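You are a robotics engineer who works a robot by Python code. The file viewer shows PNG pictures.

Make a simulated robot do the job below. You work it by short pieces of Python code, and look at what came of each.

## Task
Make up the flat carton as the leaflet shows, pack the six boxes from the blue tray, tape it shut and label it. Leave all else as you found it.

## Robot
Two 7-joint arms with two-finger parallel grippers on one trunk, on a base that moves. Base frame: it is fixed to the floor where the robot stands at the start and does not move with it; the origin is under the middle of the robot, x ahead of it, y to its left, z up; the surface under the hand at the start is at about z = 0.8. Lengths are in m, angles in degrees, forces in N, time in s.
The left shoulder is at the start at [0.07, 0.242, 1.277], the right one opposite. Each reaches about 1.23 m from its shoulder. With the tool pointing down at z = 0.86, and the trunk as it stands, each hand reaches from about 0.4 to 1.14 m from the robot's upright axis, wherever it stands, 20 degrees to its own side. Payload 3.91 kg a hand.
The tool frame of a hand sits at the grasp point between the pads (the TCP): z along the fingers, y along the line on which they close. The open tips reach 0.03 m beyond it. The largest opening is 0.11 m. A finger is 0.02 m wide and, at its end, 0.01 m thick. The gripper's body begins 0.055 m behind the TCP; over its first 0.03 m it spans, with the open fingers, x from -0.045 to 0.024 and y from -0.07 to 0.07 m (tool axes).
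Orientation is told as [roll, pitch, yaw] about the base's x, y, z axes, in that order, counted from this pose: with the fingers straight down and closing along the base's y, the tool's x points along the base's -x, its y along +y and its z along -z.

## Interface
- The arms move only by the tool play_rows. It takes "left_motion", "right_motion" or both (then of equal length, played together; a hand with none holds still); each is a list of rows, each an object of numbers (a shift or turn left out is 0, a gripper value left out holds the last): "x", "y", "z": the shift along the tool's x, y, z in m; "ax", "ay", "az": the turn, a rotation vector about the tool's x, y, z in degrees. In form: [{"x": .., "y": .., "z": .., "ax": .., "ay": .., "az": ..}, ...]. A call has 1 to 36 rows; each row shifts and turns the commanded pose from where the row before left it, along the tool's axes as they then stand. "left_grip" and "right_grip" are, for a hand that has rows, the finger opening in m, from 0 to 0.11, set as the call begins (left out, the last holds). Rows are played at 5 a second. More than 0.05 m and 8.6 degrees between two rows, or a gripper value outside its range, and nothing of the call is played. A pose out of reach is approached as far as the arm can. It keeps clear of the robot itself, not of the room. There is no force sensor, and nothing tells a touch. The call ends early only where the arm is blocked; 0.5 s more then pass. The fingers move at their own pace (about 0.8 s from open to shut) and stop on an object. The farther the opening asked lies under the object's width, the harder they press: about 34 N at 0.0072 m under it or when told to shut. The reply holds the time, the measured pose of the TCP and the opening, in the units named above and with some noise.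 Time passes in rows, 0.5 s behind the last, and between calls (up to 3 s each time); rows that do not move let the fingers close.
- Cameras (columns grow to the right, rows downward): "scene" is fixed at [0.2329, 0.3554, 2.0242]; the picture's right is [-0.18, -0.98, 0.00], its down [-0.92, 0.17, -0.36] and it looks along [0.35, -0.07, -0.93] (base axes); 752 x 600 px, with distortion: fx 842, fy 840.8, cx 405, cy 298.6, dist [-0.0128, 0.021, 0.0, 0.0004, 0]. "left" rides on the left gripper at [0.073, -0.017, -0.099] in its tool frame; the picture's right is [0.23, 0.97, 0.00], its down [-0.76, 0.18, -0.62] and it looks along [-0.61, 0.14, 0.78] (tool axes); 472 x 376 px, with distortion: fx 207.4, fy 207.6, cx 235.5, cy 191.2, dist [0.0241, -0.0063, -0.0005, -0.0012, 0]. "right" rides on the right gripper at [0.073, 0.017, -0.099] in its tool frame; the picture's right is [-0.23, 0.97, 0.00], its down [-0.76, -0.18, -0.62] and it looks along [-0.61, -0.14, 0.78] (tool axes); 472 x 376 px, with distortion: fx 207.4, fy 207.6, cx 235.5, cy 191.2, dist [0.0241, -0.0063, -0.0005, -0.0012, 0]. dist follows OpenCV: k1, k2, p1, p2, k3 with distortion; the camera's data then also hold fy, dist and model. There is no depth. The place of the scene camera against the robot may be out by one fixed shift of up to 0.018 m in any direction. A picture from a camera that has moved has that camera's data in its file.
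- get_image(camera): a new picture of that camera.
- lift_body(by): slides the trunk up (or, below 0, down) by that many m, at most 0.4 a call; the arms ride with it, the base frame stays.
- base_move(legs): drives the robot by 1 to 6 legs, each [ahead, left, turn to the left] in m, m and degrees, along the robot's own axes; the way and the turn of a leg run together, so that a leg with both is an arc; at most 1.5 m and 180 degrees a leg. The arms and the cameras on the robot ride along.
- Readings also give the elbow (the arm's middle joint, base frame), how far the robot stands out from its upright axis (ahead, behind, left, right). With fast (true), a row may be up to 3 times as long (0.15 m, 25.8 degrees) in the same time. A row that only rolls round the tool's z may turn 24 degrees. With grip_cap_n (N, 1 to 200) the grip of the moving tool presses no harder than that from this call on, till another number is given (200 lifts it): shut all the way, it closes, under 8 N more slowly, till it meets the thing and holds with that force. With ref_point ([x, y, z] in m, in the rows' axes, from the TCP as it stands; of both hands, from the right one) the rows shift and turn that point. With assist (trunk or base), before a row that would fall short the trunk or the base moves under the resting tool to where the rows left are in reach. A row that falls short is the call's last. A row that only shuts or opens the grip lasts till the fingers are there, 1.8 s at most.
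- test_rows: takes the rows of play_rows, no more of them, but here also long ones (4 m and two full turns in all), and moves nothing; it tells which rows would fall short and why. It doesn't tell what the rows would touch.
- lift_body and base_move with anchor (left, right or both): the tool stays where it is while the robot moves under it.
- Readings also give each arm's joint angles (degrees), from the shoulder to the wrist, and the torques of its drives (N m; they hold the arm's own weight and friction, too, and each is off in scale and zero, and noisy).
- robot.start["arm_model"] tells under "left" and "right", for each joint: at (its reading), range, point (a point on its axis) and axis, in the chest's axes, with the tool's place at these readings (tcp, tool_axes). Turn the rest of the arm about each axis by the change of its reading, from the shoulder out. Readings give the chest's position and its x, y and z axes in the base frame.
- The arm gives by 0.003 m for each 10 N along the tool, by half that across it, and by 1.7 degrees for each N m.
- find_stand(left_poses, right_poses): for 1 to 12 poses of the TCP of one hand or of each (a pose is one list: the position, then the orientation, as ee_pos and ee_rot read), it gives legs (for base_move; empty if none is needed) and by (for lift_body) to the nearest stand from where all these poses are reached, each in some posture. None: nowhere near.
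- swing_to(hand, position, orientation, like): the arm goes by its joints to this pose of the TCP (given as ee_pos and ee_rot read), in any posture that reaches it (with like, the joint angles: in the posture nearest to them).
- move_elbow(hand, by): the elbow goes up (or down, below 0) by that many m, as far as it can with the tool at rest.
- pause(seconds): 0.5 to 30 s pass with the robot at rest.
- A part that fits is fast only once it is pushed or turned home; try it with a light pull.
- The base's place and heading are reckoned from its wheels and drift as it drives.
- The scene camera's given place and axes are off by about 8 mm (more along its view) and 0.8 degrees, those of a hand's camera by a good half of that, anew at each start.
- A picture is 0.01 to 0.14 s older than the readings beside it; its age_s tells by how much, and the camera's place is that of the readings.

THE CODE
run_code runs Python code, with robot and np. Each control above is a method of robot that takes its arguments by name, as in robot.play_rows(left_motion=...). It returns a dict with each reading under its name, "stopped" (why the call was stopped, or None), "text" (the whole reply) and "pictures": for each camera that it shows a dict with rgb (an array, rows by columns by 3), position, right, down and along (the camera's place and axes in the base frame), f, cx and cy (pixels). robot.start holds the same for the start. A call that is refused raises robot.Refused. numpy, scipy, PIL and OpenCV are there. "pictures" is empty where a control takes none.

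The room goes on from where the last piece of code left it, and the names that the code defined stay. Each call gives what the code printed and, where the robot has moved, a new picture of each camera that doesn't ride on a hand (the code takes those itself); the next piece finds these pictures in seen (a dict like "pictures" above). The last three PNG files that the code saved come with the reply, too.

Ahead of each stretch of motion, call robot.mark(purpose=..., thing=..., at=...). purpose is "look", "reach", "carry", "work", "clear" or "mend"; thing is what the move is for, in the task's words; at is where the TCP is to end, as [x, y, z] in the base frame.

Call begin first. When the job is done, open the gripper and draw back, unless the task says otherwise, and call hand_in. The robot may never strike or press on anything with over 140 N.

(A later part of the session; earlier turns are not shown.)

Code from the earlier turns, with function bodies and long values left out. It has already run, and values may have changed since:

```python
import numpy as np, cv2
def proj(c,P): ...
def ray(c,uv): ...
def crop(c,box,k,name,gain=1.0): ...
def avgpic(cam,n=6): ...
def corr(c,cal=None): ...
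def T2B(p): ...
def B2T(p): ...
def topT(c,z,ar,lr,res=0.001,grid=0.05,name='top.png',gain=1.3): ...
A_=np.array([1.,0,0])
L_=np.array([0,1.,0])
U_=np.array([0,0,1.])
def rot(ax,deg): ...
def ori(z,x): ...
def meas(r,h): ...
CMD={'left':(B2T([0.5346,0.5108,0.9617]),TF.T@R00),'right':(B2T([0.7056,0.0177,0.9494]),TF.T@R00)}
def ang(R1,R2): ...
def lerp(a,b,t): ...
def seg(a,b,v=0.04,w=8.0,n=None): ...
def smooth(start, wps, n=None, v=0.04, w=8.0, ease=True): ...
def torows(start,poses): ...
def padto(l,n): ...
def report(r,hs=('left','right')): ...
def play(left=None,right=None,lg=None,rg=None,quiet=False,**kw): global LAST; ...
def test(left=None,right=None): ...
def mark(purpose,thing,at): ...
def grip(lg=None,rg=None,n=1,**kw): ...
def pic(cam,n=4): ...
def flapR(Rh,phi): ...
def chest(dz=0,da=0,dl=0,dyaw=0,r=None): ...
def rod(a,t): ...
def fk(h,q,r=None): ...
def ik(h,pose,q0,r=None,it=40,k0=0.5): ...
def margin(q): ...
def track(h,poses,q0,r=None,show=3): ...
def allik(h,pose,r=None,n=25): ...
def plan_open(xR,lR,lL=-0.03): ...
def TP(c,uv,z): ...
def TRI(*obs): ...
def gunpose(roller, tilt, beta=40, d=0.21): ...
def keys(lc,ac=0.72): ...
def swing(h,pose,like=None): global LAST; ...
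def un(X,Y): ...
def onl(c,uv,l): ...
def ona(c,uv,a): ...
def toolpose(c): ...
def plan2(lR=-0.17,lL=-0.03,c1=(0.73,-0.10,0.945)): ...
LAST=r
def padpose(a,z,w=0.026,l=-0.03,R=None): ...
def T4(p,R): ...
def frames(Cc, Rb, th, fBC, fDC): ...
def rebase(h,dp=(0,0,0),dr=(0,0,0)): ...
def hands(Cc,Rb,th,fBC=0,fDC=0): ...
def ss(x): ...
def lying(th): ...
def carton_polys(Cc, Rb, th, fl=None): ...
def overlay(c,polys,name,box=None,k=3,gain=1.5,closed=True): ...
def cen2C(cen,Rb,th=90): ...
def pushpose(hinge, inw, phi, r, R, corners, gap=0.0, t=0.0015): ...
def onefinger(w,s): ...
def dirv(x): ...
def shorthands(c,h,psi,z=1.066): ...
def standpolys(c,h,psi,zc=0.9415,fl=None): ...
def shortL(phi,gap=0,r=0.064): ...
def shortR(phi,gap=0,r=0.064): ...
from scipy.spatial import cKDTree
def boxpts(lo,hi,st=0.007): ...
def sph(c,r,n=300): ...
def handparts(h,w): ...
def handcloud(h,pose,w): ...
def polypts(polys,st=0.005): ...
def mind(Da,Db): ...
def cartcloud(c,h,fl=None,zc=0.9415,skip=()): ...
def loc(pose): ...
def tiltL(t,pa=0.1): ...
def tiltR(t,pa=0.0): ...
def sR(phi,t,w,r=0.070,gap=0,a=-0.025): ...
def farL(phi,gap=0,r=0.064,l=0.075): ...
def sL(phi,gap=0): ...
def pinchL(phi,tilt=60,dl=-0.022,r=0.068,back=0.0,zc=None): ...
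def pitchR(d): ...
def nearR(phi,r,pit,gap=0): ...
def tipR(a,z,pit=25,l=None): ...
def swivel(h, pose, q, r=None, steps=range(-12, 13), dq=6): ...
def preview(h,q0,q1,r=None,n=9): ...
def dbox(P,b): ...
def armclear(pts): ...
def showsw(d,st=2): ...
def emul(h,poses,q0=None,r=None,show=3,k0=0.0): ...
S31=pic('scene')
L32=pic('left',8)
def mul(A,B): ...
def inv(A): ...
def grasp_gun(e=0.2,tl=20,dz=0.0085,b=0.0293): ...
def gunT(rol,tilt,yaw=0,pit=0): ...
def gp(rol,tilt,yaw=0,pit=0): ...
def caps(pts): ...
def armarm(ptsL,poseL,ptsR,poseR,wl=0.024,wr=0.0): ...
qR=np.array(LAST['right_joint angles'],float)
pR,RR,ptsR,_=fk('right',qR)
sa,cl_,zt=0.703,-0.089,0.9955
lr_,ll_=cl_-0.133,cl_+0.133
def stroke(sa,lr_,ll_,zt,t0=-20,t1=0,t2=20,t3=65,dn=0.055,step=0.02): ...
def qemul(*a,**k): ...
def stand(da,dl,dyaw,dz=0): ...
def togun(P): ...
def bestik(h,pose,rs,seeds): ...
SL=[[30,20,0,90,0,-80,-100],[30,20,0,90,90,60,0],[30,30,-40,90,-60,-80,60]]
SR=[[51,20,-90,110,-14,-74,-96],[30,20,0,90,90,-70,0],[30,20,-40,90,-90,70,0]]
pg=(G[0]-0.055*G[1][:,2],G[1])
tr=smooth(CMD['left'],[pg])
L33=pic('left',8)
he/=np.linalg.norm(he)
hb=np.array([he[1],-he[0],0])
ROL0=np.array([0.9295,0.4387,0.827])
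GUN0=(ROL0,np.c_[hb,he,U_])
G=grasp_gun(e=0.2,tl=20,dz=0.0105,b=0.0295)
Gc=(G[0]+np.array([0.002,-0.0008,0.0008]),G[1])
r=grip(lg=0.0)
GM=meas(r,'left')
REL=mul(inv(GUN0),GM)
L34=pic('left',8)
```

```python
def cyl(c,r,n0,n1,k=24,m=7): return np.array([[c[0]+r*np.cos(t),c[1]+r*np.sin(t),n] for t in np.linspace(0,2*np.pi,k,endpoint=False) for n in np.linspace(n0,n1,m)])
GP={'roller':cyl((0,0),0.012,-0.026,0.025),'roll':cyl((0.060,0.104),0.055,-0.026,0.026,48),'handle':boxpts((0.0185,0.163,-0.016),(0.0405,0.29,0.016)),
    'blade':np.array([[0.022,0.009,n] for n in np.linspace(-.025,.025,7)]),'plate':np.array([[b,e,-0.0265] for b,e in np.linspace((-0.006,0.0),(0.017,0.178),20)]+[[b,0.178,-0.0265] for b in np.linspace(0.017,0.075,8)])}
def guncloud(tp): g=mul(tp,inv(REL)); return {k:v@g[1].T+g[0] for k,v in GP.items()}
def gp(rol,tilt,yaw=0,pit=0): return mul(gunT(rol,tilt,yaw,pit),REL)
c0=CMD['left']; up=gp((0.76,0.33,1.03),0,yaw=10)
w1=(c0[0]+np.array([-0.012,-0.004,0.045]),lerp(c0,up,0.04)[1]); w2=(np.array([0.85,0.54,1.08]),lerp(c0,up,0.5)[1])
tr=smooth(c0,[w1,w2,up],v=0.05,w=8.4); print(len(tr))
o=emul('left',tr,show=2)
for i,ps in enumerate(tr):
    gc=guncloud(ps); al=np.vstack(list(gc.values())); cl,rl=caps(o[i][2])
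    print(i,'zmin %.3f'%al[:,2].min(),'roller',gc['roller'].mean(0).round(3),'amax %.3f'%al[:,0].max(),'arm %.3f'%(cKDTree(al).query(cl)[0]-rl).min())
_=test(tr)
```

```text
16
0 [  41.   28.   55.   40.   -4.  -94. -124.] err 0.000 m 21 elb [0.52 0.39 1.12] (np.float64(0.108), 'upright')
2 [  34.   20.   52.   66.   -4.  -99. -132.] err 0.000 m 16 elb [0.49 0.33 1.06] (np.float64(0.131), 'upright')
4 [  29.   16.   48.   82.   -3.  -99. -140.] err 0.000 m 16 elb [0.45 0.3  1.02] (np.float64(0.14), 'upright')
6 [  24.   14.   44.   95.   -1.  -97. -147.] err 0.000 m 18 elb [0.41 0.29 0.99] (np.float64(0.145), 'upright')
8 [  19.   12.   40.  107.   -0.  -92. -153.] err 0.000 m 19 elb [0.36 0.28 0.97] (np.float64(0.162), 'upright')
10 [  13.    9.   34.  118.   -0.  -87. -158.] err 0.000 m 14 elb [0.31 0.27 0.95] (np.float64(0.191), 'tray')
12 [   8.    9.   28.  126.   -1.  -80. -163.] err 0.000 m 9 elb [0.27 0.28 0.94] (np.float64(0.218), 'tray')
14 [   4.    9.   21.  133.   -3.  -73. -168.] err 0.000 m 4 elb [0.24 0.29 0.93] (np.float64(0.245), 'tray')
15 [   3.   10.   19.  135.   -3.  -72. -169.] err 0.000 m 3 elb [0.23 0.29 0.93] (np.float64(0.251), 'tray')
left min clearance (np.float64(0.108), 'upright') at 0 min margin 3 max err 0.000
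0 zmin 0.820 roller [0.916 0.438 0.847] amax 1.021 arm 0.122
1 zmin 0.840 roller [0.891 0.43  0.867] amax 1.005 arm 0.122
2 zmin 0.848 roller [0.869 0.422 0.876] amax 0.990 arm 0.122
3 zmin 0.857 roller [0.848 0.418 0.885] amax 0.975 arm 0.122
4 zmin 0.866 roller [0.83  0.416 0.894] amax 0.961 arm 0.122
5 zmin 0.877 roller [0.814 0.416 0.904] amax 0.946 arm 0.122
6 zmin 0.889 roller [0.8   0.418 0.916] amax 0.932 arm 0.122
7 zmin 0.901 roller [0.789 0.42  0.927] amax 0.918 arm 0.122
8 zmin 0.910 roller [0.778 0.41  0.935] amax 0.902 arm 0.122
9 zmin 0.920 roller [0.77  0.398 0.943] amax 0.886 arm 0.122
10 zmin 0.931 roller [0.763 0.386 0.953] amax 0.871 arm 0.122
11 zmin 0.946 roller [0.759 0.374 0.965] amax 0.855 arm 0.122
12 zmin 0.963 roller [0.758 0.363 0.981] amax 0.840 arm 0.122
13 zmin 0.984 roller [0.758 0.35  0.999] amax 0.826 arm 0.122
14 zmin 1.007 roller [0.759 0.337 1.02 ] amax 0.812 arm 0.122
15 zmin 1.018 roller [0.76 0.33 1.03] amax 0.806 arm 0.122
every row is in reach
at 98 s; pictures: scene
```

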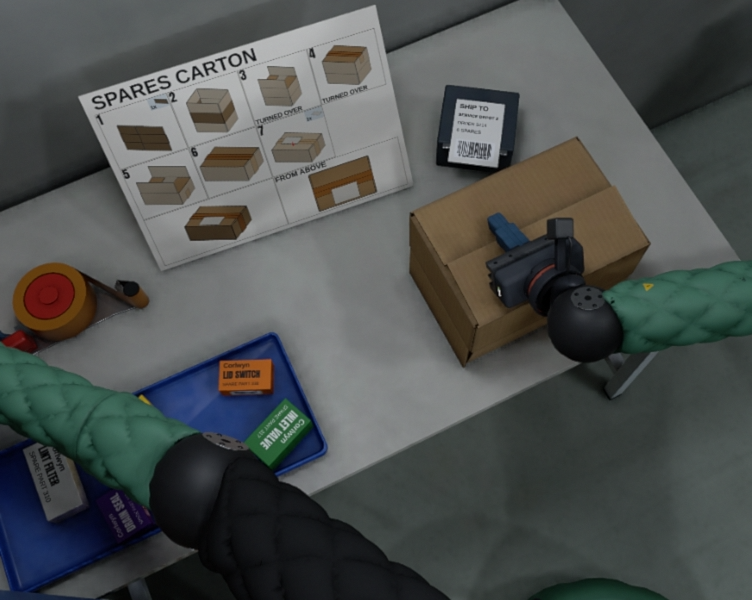

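```python
mark('carry','tape gun',tuple(gp((sa,lr_-0.02,0.945),-15)[0]))
up=gp((0.80,0.36,1.03),25,yaw=10)
w1=(c0[0]+np.array([-0.012,-0.002,0.05]),lerp(c0,up,0.02)[1]); w2=(np.array([0.86,0.56,1.08]),lerp(c0,up,0.45)[1])
tr=smooth(c0,[w1,w2,up],v=0.05,w=8.4); print(len(tr))
o=emul('left',tr,show=4)
r=play(tr[:3])
L35=pic('left',4); crop(L35,(0,0,472,376),3,'a.png',1.4)
```

```text
15
0 [  42.   29.   56.   38.   -4.  -94. -123.] err 0.000 m 21 elb [0.53 0.4  1.13] (np.float64(0.105), 'upright')
4 [  31.   15.   52.   83.    0. -100. -137.] err 0.000 m 15 elb [0.46 0.29 1.03] (np.float64(0.133), 'upright')
8 [  23.    9.   47.  107.    7.  -92. -151.] err 0.000 m 21 elb [0.39 0.25 0.98] (np.float64(0.138), 'upright')
12 [  13.    5.   42.  123.   17.  -76. -166.] err 0.000 m 6 elb [0.3  0.24 0.94] (np.float64(0.153), 'upright')
14 [  10.    5.   40.  127.   22.  -70. -171.] err 0.000 m 1 elb [0.27 0.25 0.93] (np.float64(0.164), 'upright')
left min clearance (np.float64(0.105), 'upright') at 0 min margin 1 max err 0.000
left p [0.9009 0.6159 0.9432] err mm [-3.  -0.   0.5] rot err [ 0.7  0.3 -0.1] w 0.0219 q [35.4, 18.9, 55.2, 68.0, -3.5, -102.1, -130.7] tq [34.96, 26.48, -6.3, 17.28, 0.28, -0.78, -0.15] elb [0.49 0.32 1.06]
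t 99.0 stopped None chest [0.0117, 0.0034, 1.4555]
at 99 s; pictures: scene, a.png
```

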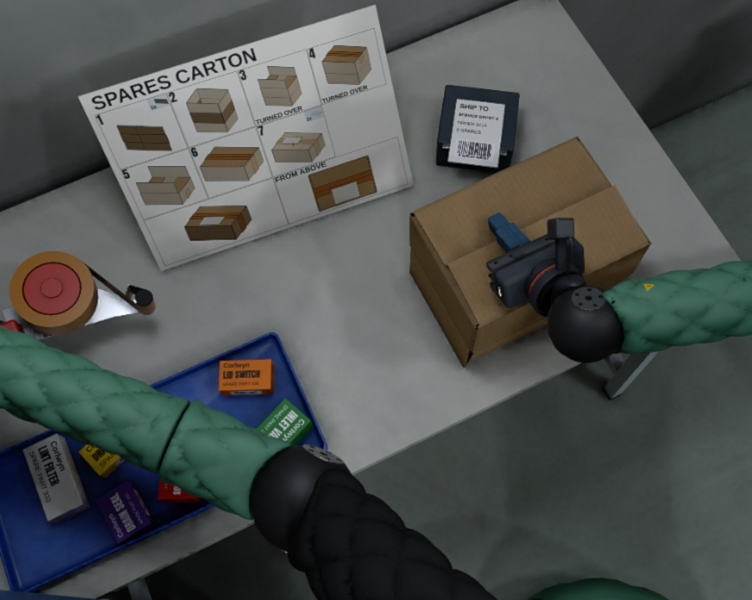

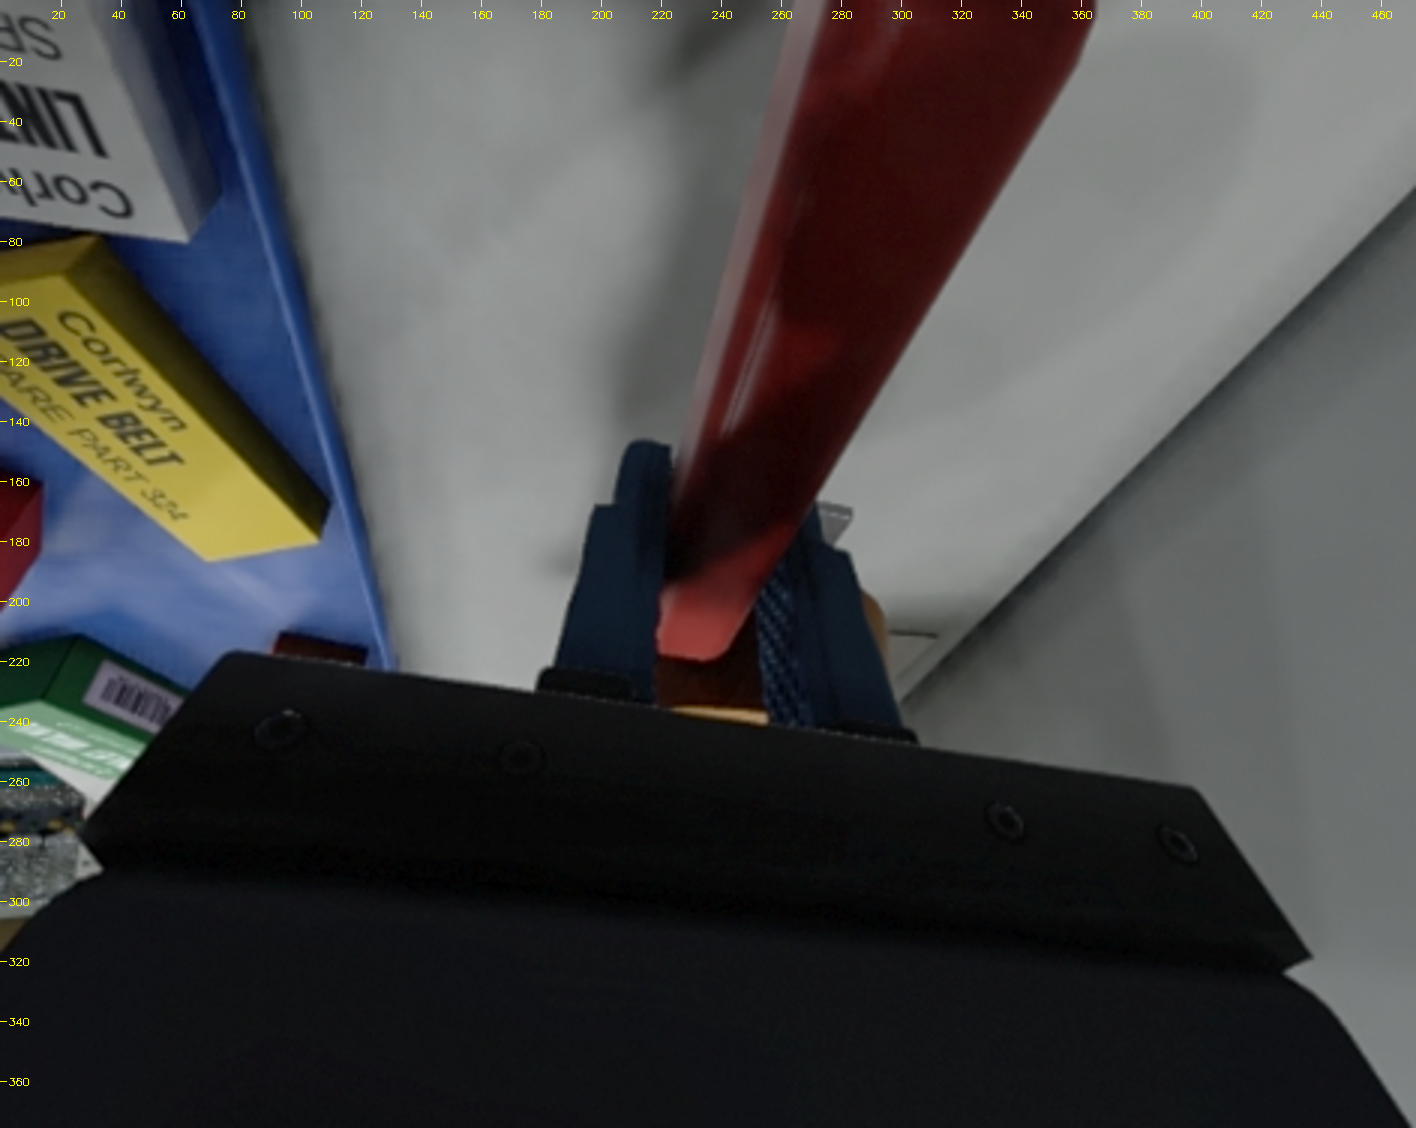

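```python
R36=pic('right',8); S36=pic('scene',8); r_before=LAST
r=robot.base_move(legs=[[0.044,-0.266,14]],anchor='right'); LAST=r
print(r['text']); 
CMD['left']=meas(r,'left'); report(r)
R37=pic('right',8); S37=pic('scene',8)
crop(R37,(0,0,472,376),3,'a.png',1.3)
```

```text
time_s: 104.9
left_ee_pos: [0.5436, 0.7281, 0.9425]
left_ee_rot: [10.9, -11.7, -62.1]
left_gripper_width: 0.0219
left_joint angles: [35.3, 18.8, 55.6, 68.3, -3.1, -102.3, -130.9]
left_joint torques: [34.58, 27.44, -5.71, 17.01, 0.33, -0.67, -0.12]
left_elbow: [0.3334, 0.2661, 1.0604]
right_ee_pos: [0.6824, 0.1511, 1.0179]
right_ee_rot: [-0.4, 65.5, -163.9]
right_gripper_width: 0.0
right_joint angles: [48.5, 5.9, -87.5, 98.0, -17.0, -88.4, -93.8]
right_joint torques: [35.74, -10.91, 8.23, 10.52, 0.03, 0.43, 0.31]
right_elbow: [0.5975, -0.3999, 1.0981]
trunk travel left (down, up): [-0.902, 0.038]
robot x, y, heading: [0.0718, -0.2518, 13.7]
stands out: [0.736, 0.27, 0.953, 0.326]
chest position: [0.0832, -0.246, 1.4567]
chest axes: [[0.9723, 0.2336, -0.0089], [-0.2336, 0.9723, -0.0043], [0.0077, 0.0063, 1.0]]
left p [0.7272 0.5447 0.9425] err mm [0. 0. 0.] rot err [0. 0. 0.] w 0.0219 q [35.3, 18.8, 55.6, 68.3, -3.1, -102.3, -130.9] tq [34.58, 27.44, -5.71, 17.01, 0.33, -0.67, -0.12] elb [0.4  0.16 1.06]
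right p [ 0.6973 -0.048   1.0179] err mm [-0.8  0.1  3.1] rot err [ 0.2 -0.5 -0.3] w 0.0 q [48.5, 5.9, -87.5, 98.0, -17.0, -88.4, -93.8] tq [35.74, -10.91, 8.23, 10.52, 0.03, 0.43, 0.31] elb [ 0.46 -0.55  1.1 ]
t 104.9 stopped None chest [0.0832, -0.246, 1.4567]
at 105 s; pictures: scene, a.png
```

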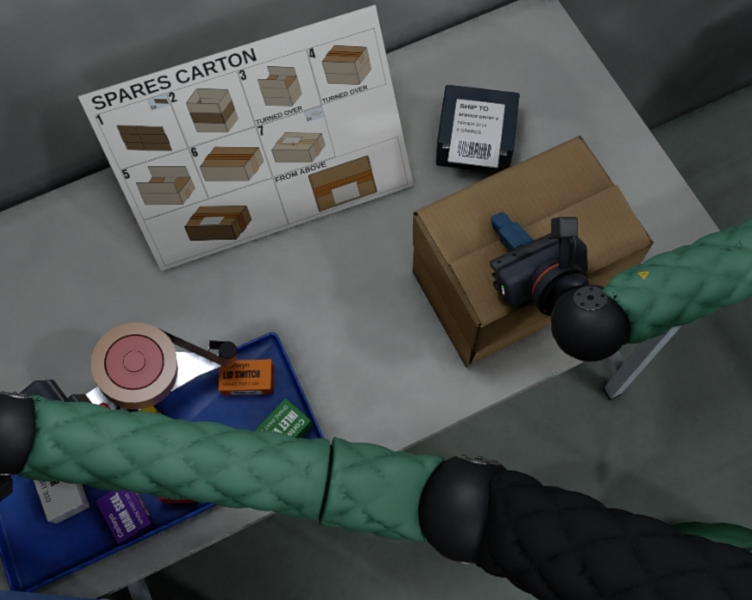

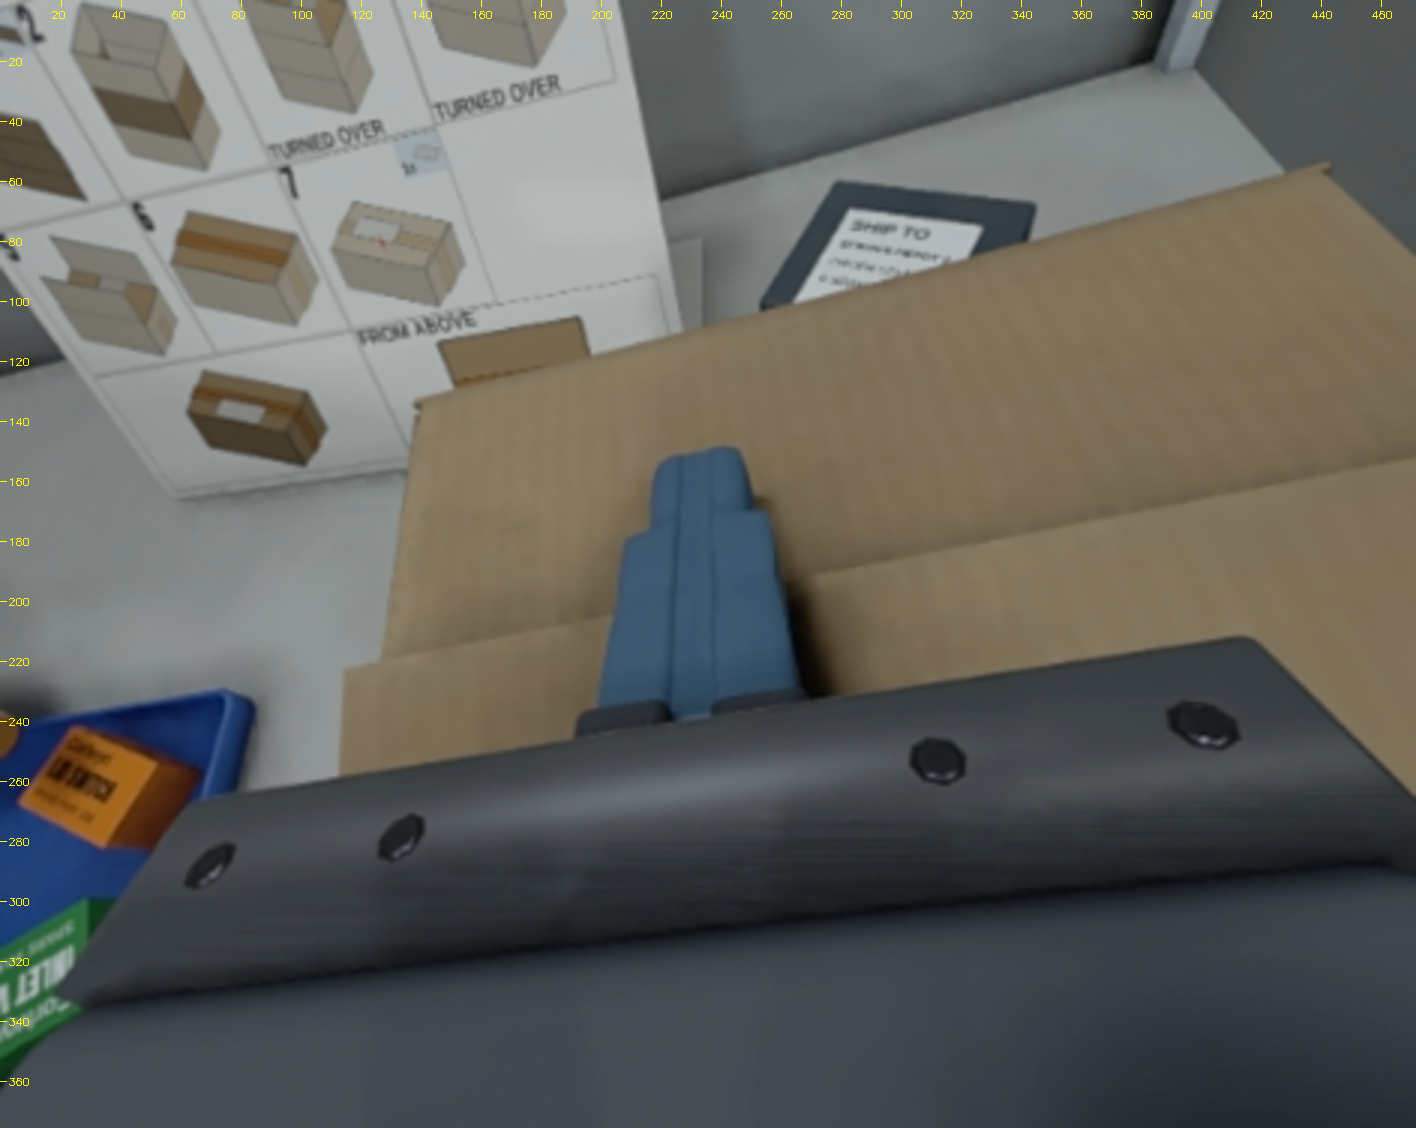

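```python
from scipy.optimize import least_squares
def gray(c): return cv2.cvtColor(np.clip(c['rgb'],0,255).astype(np.uint8),cv2.COLOR_RGB2GRAY)
def track(c0,c1,pts,win=15):
    p0=np.array(pts,np.float32).reshape(-1,1,2)
    p1,st,er=cv2.calcOpticalFlowPyrLK(gray(c0),gray(c1),p0,None,winSize=(win,win),maxLevel=2)
    return p1.reshape(-1,2)
# static things in right camera
fe=np.array([[184,32],[118,38],[135,92],[172,106],[97,140],[103,100],[140,48],[282,63],[347,70],[288,74],[328,77],[392,22],[61,164]],float)
f1=track(R36,R37,fe); print((f1-fe).round(1))
# 3d places: leaflet plane / table
lp0=np.array([0.918,-0.021,0.80]); lp1=np.array([0.962,0.392,0.80]); lp2=np.array([1.07,-0.035,1.06]); nrm=np.cross(lp1-lp0,lp2-lp0)
def onplane(c,uv,p,n):
    c=corr(c); d=B2T(ray(c,uv)); o=B2T(c['position']); return o+d*(((p-o)@n)/(d@n))[:,None]
X=np.vstack([onplane(R36,fe[:7],lp0,nrm),TP(R36,fe[7:11],0.87),TP(R36,fe[11:],0.80)])
hs=np.array([[494,216],[560,226],[588,298],[498,291],[545,275]],float); h1=track(S36,S37,hs,9); print((h1-hs).round(1))
HZ=[1.012,1.16,1.155,1.08,1.11]
Xh=np.vstack([TP(S36,hs[i:i+1],HZ[i]) for i in range(5)])
m0=meas(r_before,'right'); m1=meas(LAST,'right'); Xh1=(Xh-m0[0])@m0[1]@m1[1].T+m1[0]  # odometry frame now
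PIV=np.array([0.7,-0.05,0])
def room2odo(P,x): return (P-PIV)@rot(U_,x[2]).T+PIV+np.array([x[0],x[1],0])
def odo2room(P,x): return (P-PIV-np.array([x[0],x[1],0]))@rot(U_,x[2])+PIV
def res(x):
    a=proj(corr(R37),T2B(room2odo(X,x)))-f1
    b=proj(corr(S37),T2B(odo2room(Xh1,x)))-h1
    return np.r_[a.ravel(),b.ravel()]
s=least_squares(res,[0,0,0],x_scale=[.001,.001,.1],loss='soft_l1',f_scale=0.5); print(s.x,res(s.x).round(1))
```

```text
[[-3.   0.5]
 [-2.5  0.6]
 [87.6 30.8]
 [-4.5  1. ]
 [-2.3 -0. ]
 [-1.9  0.5]
 [-2.5  0.6]
 [-2.6 -0.1]
 [-2.7 -0.3]
 [-2.6 -0.1]
 [-2.9 -0.2]
 [-2.2 -0.4]
 [-1.9  0.2]]
[[ 2.8 -1. ]
 [ 1.7  3.2]
 [ 2.1 -0.5]
 [ 3.3 -1.9]
 [ 3.7 -1.3]]
[-0.0010305   0.00272866  0.04035152] [  0.1  -0.1   0.3   0.1 -89.5 -30.6   2.4  -1.1   1.1   0.1   0.4  -0.2
   0.2  -0.1  -0.5  -0.1  -1.1  -0.2  -0.5  -0.2  -0.7  -0.3  -0.9  -0.
   1.2  -0.1  -1.2  -0.3   0.6  -4.9   0.2  -1.3  -1.3   0.3  -1.6  -0.4]
at 105 s; pictures: none, as the robot has not moved
```

```python
def gunpolys(tp):
    g=mul(tp,inv(REL)); f=lambda P:np.array(P)@g[1].T+g[0]
    circ=lambda c,r,n:[[c[0]+r*np.cos(t),c[1]+r*np.sin(t),n] for t in np.linspace(0,2*np.pi,16,endpoint=False)]
    return [f(circ((0,0),0.012,0.023)),f(circ((0,0),0.012,-0.024)),f(circ(RC,0.055,0.023)),f(circ(RC,0.038,0.023)),f([[0.022,0.009,0.023],[0.022,0.009,-0.024]])]
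RC=togun([0.974,0.5497,0.85])[:2]; print(RC)
overlay(S36,gunpolys(meas(r_before,'left')),'a.png',(0,230,180,370),7)
overlay(S37,gunpolys(meas(LAST,'left')),'b.png',(80,300,260,440),7)
```

```text
[0.0593 0.1039]
at 105 s; pictures: a.png, b.png
```

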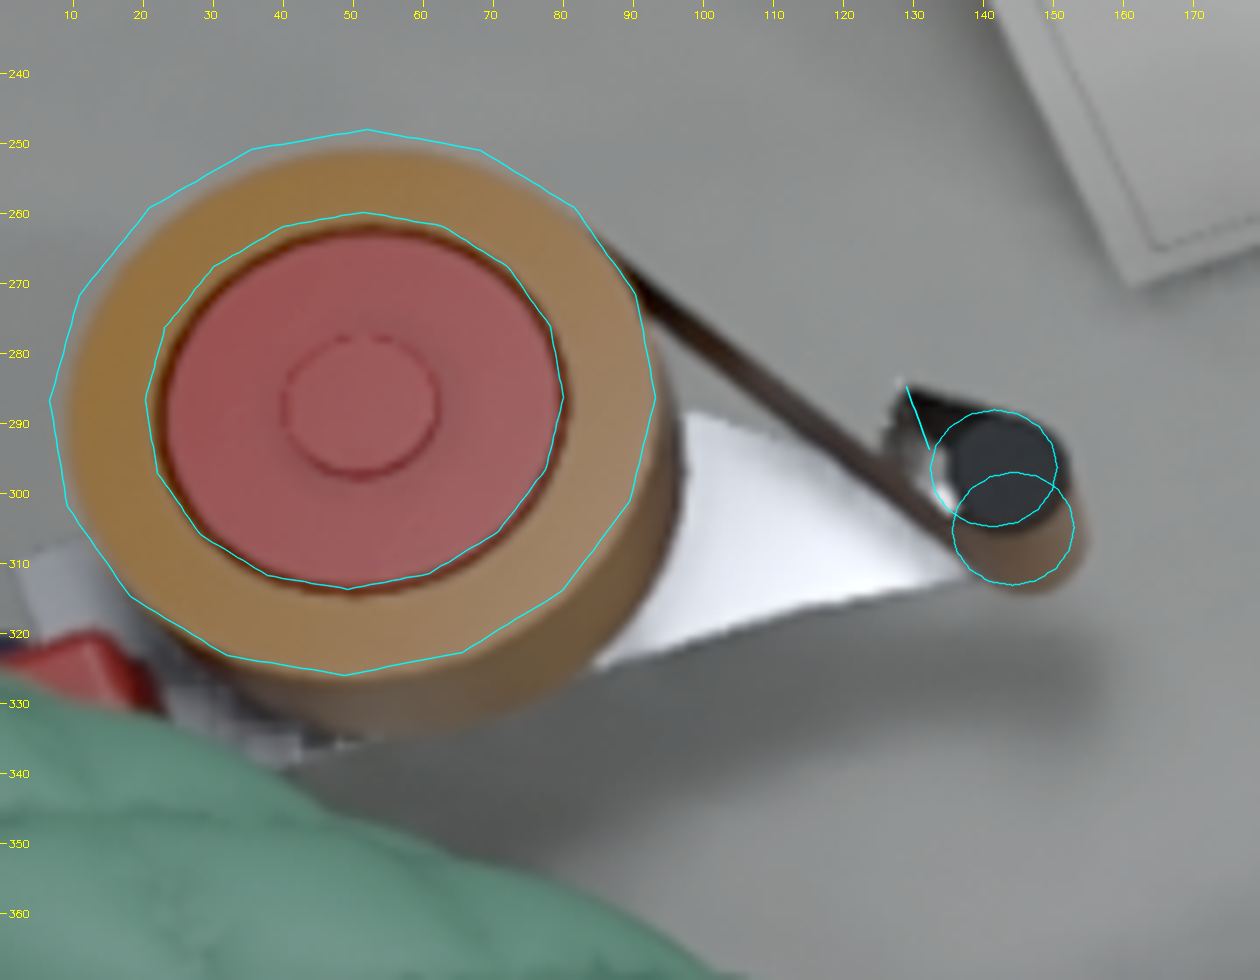

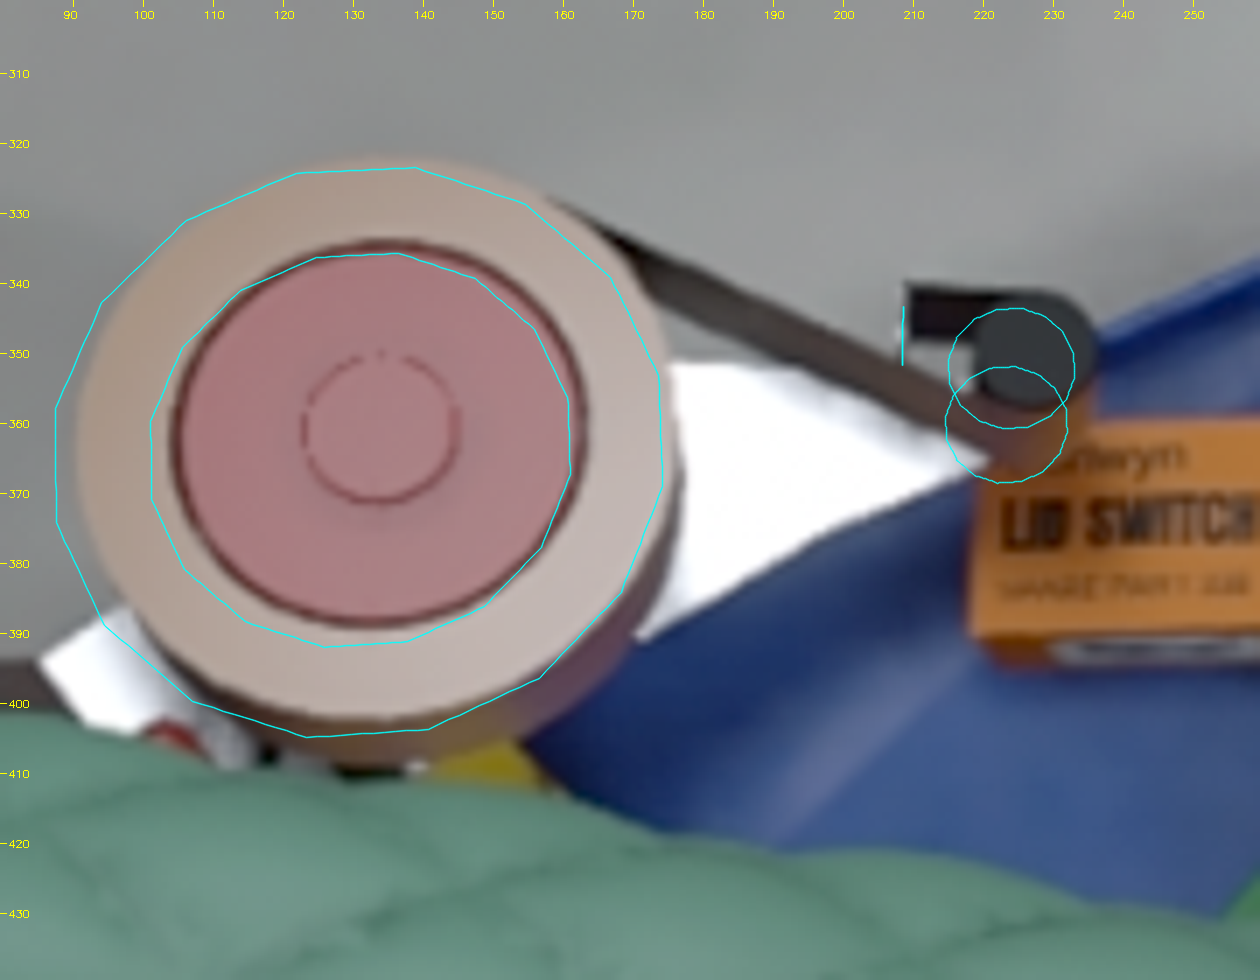

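```python
DRIFT=np.array([-0.0024,0.0032,0.1])
def drifted(c):
    d=dict(c); d['position']=T2B(room2odo(B2T(c['position']),DRIFT))
    for k in ('right','down','along'): d[k]=rot(U_,DRIFT[2])@c[k]
    return d
def pic(cam,n=4):
    c=avgpic(cam,n); c['cam']=cam
    return drifted(c) if cam=='scene' else c
S38=pic('scene',8); R38=pic('right',8)
crop(S38,(395,125,675,385),5,'a.png',1.3)
CLOSED={n:(90,0) for n in ('BC','DC','AD','AB')}
```

```text
at 105 s; pictures: a.png
```

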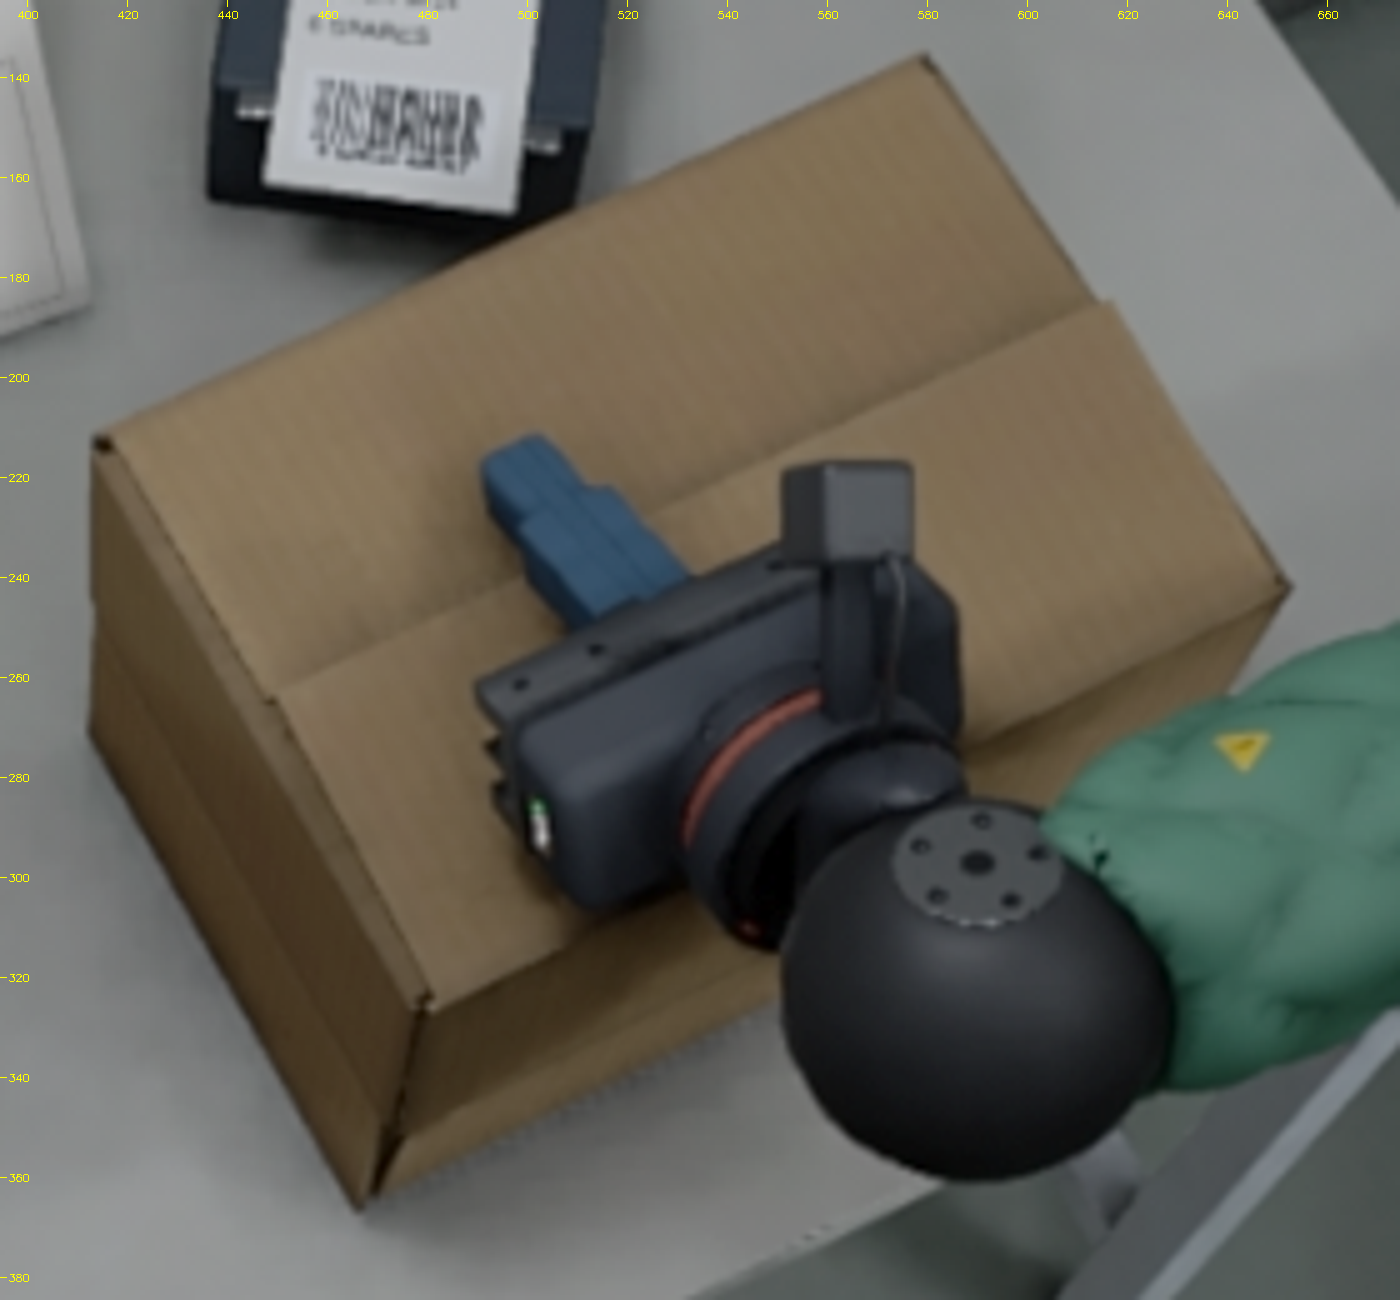

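```python
crop(R38,(100,110,220,270),8,'a.png',1.3); crop(R38,(360,35,472,175),8,'b.png',1.3)
print('far-left',TRI((S38,(413,211.5)),(R38,(137.5,133.5))))
print('far-right',TRI((S38,(580,135.3)),(R38,(442.5,53.5))))
print('nearflap left tip',TRI((S38,(448.5,264.5)),(R38,(114.3,222.7))))
print(TP(S38,np.array([[413,211.5],[580,135.3],[653,242],[479,327]]),0.994).round(4))
print(TP(S38,np.array([[448.5,264.5],[616.5,184.5]]),1.003).round(4))
print(TP(S38,np.array([[412,271.5],[466.5,367],[469,364],[530,336]]),0.8005).round(4))
```

```text
far-left (array([0.79070927, 0.04328471, 0.98948438]), [array([ 0.1, -1.2]), array([-0.4,  1.7])])
far-right (array([ 0.78752165, -0.21216119,  0.99935802]), [array([0.3, 0.1]), array([-0.6, -0.1])])
nearflap left tip (array([0.69619973, 0.03998218, 1.00214855]), [array([-0.4, -1.2]), array([0.1, 2.3])])
[[ 0.7871  0.0453  0.994 ]
 [ 0.7902 -0.2145  0.994 ]
 [ 0.607  -0.2174  0.994 ]
 [ 0.6038  0.0433  0.994 ]]
[[ 0.6942  0.0405  1.003 ]
 [ 0.6983 -0.2149  1.003 ]]
[[ 0.7829  0.0479  0.8005]
 [ 0.6095  0.044   0.8005]
 [ 0.6119  0.0385  0.8005]
 [ 0.6101 -0.064   0.8005]]
at 105 s; pictures: a.png, b.png
```

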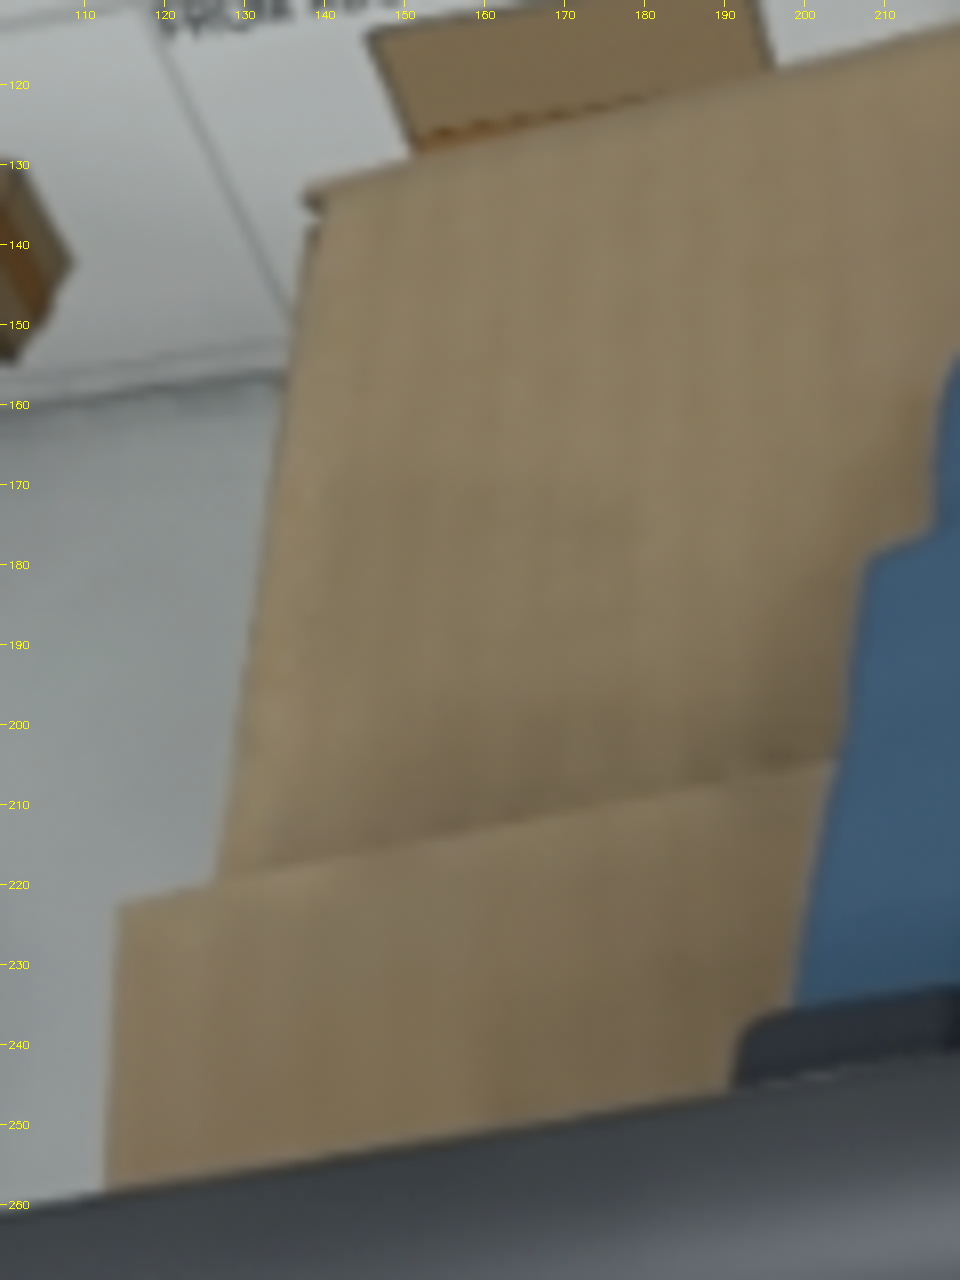

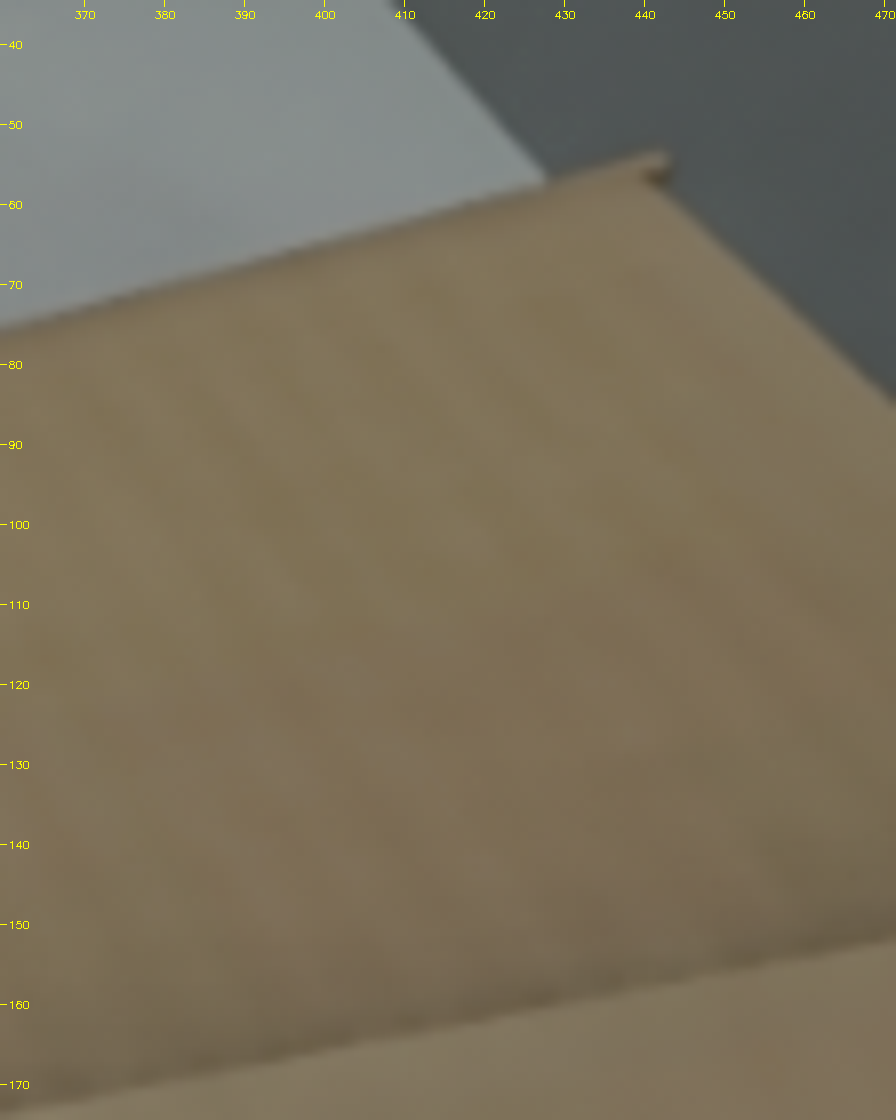

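```python
CC=np.array([0.697,-0.0858,0]); CH=0.7
def gq(l,z,tilt,da=0.0):  # roller centre in carton frame
    return mul(loc((np.zeros(3),np.eye(3))),gp((da,l,z),tilt))
zt=0.996
qL=np.array(LAST['left_joint angles'],float); qR=np.array(LAST['right_joint angles'],float); pR,RR,ptsR,_=fk('right',qR)
swR=swivel('right',(pR,RR),qR); print([(k,swR[k][2][3].round(2),round(margin(swR[k][0]))) for k in (0,-2,-4,-5,-6)])
cart=cartcloud(CC,CH,CLOSED)
def prevswing(q0,q1,ptsR,poseR,n=13,cart=None):
    hr=handcloud('right',poseR,0.0)
    for t in np.linspace(0,1,n):
        p,R,pts,_=fk('left',q0+(np.array(q1)-q0)*t); gc=guncloud((p,R)); al=np.vstack(list(gc.values()))
        print(p.round(2),'rol',gc['roller'].mean(0).round(2),'zmin %.2f amax %.2f'%(al[:,2].min(),al[:,0].max()),'elb',pts[3].round(2),armclear(pts)[0],armarm(pts,(p,R),ptsR,poseR),mind(gc,hr)[0][0],mind(gc,cart)[0][0] if cart else '')
for pre in (gq(-0.16,1.06,-10,0.03),gq(-0.12,1.10,-5,0.06)):
    q1,e,pts=ik('left',pre,[82,20,-115,118,4,-99,-81],k0=0); print(q1.round(0),e)
    prevswing(qL,q1,swR[-5][2],(pR,RR),cart=cart)
```

```text
[(0, array([ 0.46, -0.55,  1.1 ]), 27), (-2, array([ 0.39, -0.53,  1.03]), 27), (-4, array([ 0.31, -0.49,  0.98]), 23), (-5, array([ 0.26, -0.46,  0.96]), 20), (-6, array([ 0.22, -0.42,  0.95]), 16)]
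[  89.   26. -107.  123.   12.  -99.  -82.] 4.4115212575898437e-16
[0.72 0.54 0.95] rol [0.75 0.35 0.91] zmin 0.88 amax 0.84 elb [0.4  0.16 1.06] 0.086 [0.127 0.533 0.127 0.496] 354 285
[0.82 0.5  1.07] rol [0.83 0.31 1.  ] zmin 0.97 amax 0.93 elb [0.43 0.16 1.09] 0.186 [0.108 0.511 0.108 0.463] 336 251
[0.89 0.43 1.2 ] rol [0.9  0.26 1.09] zmin 1.06 amax 1.00 elb [0.47 0.16 1.12] 0.252 [0.097 0.496 0.097 0.448] 328 243
[0.95 0.33 1.31] rol [0.95 0.18 1.18] zmin 1.15 amax 1.05 elb [0.49 0.15 1.15] 0.273 [0.094 0.49  0.094 0.445] 336 269
[0.98 0.22 1.4 ] rol [0.98 0.09 1.25] zmin 1.23 amax 1.07 elb [0.52 0.15 1.18] 0.298 [0.099 0.488 0.099 0.441] 351 313
[0.98 0.11 1.47] rol [ 0.99 -0.    1.3 ] zmin 1.28 amax 1.08 elb [0.54 0.15 1.22] 0.327 [0.11  0.486 0.11  0.429] 357 357
[ 0.97 -0.01  1.51] rol [ 0.98 -0.1   1.33] zmin 1.31 amax 1.06 elb [0.55 0.14 1.25] 0.357 [0.126 0.48  0.127 0.42 ] 356 372
[ 0.94 -0.12  1.52] rol [ 0.95 -0.18  1.33] zmin 1.32 amax 1.02 elb [0.57 0.14 1.28] 0.387 [0.146 0.466 0.146 0.406] 351 359
[ 0.9  -0.22  1.5 ] rol [ 0.92 -0.25  1.31] zmin 1.29 amax 0.97 elb [0.58 0.14 1.31] 0.412 [0.168 0.442 0.168 0.386] 337 323
[ 0.85 -0.28  1.46] rol [ 0.87 -0.3   1.26] zmin 1.25 amax 0.92 elb [0.59 0.14 1.34] 0.411 [0.191 0.407 0.184 0.356] 312 276
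[ 0.81 -0.32  1.4 ] rol [ 0.83 -0.31  1.2 ] zmin 1.18 amax 0.86 elb [0.59 0.15 1.38] 0.409 [0.199 0.356 0.184 0.314] 273 216
[ 0.76 -0.33  1.32] rol [ 0.78 -0.29  1.13] zmin 1.12 amax 0.81 elb [0.59 0.15 1.41] 0.404 [0.19  0.283 0.175 0.259] 208 145
[ 0.72 -0.31  1.25] rol [ 0.73 -0.25  1.06] zmin 1.05 amax 0.76 elb [0.59 0.16 1.44] 0.397 [0.165 0.202 0.158 0.194] 135 63
[  92.   34. -105.  125.   14.  -92.  -82.] 3.1370376073750114e-16
[0.72 0.54 0.95] rol [0.75 0.35 0.91] zmin 0.88 amax 0.84 elb [0.4  0.16 1.06] 0.086 [0.127 0.533 0.127 0.496] 354 285
[0.82 0.51 1.09] rol [0.83 0.32 1.01] zmin 0.98 amax 0.93 elb [0.43 0.17 1.09] 0.178 [0.113 0.519 0.113 0.473] 346 264
[0.89 0.45 1.22] rol [0.9  0.28 1.11] zmin 1.08 amax 1.00 elb [0.47 0.17 1.13] 0.254 [0.108 0.512 0.108 0.468] 349 270
[0.94 0.36 1.34] rol [0.95 0.21 1.2 ] zmin 1.18 amax 1.05 elb [0.49 0.17 1.16] 0.277 [0.113 0.513 0.113 0.474] 368 305
[0.97 0.26 1.44] rol [0.99 0.13 1.29] zmin 1.26 amax 1.07 elb [0.52 0.17 1.2 ] 0.304 [0.125 0.515 0.125 0.474] 394 352
[0.98 0.15 1.51] rol [1.   0.04 1.35] zmin 1.33 amax 1.08 elb [0.53 0.18 1.23] 0.335 [0.142 0.515 0.143 0.465] 395 398
[0.96 0.03 1.56] rol [ 0.99 -0.05  1.38] zmin 1.36 amax 1.06 elb [0.55 0.18 1.27] 0.367 [0.164 0.508 0.164 0.454] 393 420
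[ 0.94 -0.07  1.57] rol [ 0.97 -0.13  1.38] zmin 1.37 amax 1.03 elb [0.56 0.18 1.31] 0.368 [0.187 0.491 0.187 0.436] 382 412
[ 0.91 -0.16  1.55] rol [ 0.94 -0.2   1.36] zmin 1.35 amax 0.99 elb [0.57 0.19 1.34] 0.363 [0.212 0.46  0.212 0.408] 359 376
[ 0.87 -0.23  1.51] rol [ 0.9  -0.24  1.31] zmin 1.30 amax 0.94 elb [0.57 0.2  1.37] 0.357 [0.236 0.417 0.232 0.37 ] 324 319
[ 0.83 -0.26  1.44] rol [ 0.86 -0.26  1.25] zmin 1.23 amax 0.89 elb [0.57 0.2  1.4 ] 0.348 [0.24  0.363 0.226 0.319] 274 249
[ 0.79 -0.27  1.37] rol [ 0.81 -0.25  1.17] zmin 1.16 amax 0.84 elb [0.57 0.22 1.44] 0.338 [0.224 0.295 0.209 0.257] 210 170
[ 0.75 -0.25  1.29] rol [ 0.76 -0.21  1.1 ] zmin 1.09 amax 0.79 elb [0.56 0.23 1.47] 0.325 [0.19  0.22  0.181 0.183] 120 96
at 105 s; pictures: none, as the robot has not moved
```

```python
pre=gq(-0.172,1.0,-15,0.003)
q1,e,pts=ik('left',pre,[84,20,-115,118,4,-99,-81],k0=0); print(q1.round(0),e)
prevswing(qL,q1,swR[-4][2],(pR,RR),cart=cart)
```

```text
[  85.   21. -111.  120.    9. -104.  -82.] 6.134403862869015e-16
[0.72 0.54 0.95] rol [0.75 0.35 0.91] zmin 0.88 amax 0.84 elb [0.4  0.16 1.06] 0.086 [0.127 0.533 0.127 0.496] 354 285
[0.82 0.49 1.07] rol [0.83 0.3  0.99] zmin 0.96 amax 0.93 elb [0.43 0.16 1.09] 0.193 [0.105 0.504 0.105 0.455] 328 241
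[0.9  0.41 1.18] rol [0.89 0.24 1.08] zmin 1.05 amax 1.00 elb [0.46 0.15 1.11] 0.251 [0.089 0.483 0.089 0.43 ] 312 220
[0.95 0.31 1.28] rol [0.94 0.16 1.15] zmin 1.13 amax 1.05 elb [0.49 0.14 1.14] 0.27 [0.08  0.47  0.08  0.419] 305 237
[0.98 0.19 1.37] rol [0.97 0.06 1.22] zmin 1.19 amax 1.08 elb [0.52 0.13 1.17] 0.293 [0.079 0.463 0.079 0.411] 314 276
[0.99 0.07 1.43] rol [ 0.98 -0.04  1.26] zmin 1.24 amax 1.08 elb [0.54 0.13 1.2 ] 0.32 [0.085 0.458 0.085 0.395] 328 315
[ 0.97 -0.06  1.46] rol [ 0.96 -0.14  1.28] zmin 1.26 amax 1.05 elb [0.55 0.12 1.23] 0.348 [0.096 0.451 0.096 0.384] 328 321
[ 0.94 -0.17  1.47] rol [ 0.93 -0.22  1.27] zmin 1.26 amax 1.01 elb [0.57 0.11 1.26] 0.376 [0.112 0.439 0.112 0.373] 327 301
[ 0.89 -0.26  1.44] rol [ 0.89 -0.29  1.25] zmin 1.23 amax 0.96 elb [0.58 0.11 1.29] 0.404 [0.131 0.417 0.131 0.357] 320 269
[ 0.84 -0.33  1.4 ] rol [ 0.85 -0.33  1.2 ] zmin 1.18 amax 0.90 elb [0.59 0.1  1.32] 0.432 [0.151 0.379 0.137 0.333] 299 228
[ 0.79 -0.37  1.33] rol [ 0.8  -0.34  1.13] zmin 1.12 amax 0.84 elb [0.6  0.1  1.34] 0.452 [0.156 0.309 0.138 0.298] 258 175
[ 0.74 -0.37  1.26] rol [ 0.75 -0.31  1.06] zmin 1.05 amax 0.78 elb [0.6  0.1  1.37] 0.451 [0.149 0.224 0.133 0.252] 207 110
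[ 0.69 -0.34  1.18] rol [ 0.7  -0.26  1.  ] zmin 0.99 amax 0.73 elb [0.61 0.11 1.4 ] 0.393 [0.126 0.134 0.121 0.195] 146 30
at 105 s; pictures: none, as the robot has not moved
```

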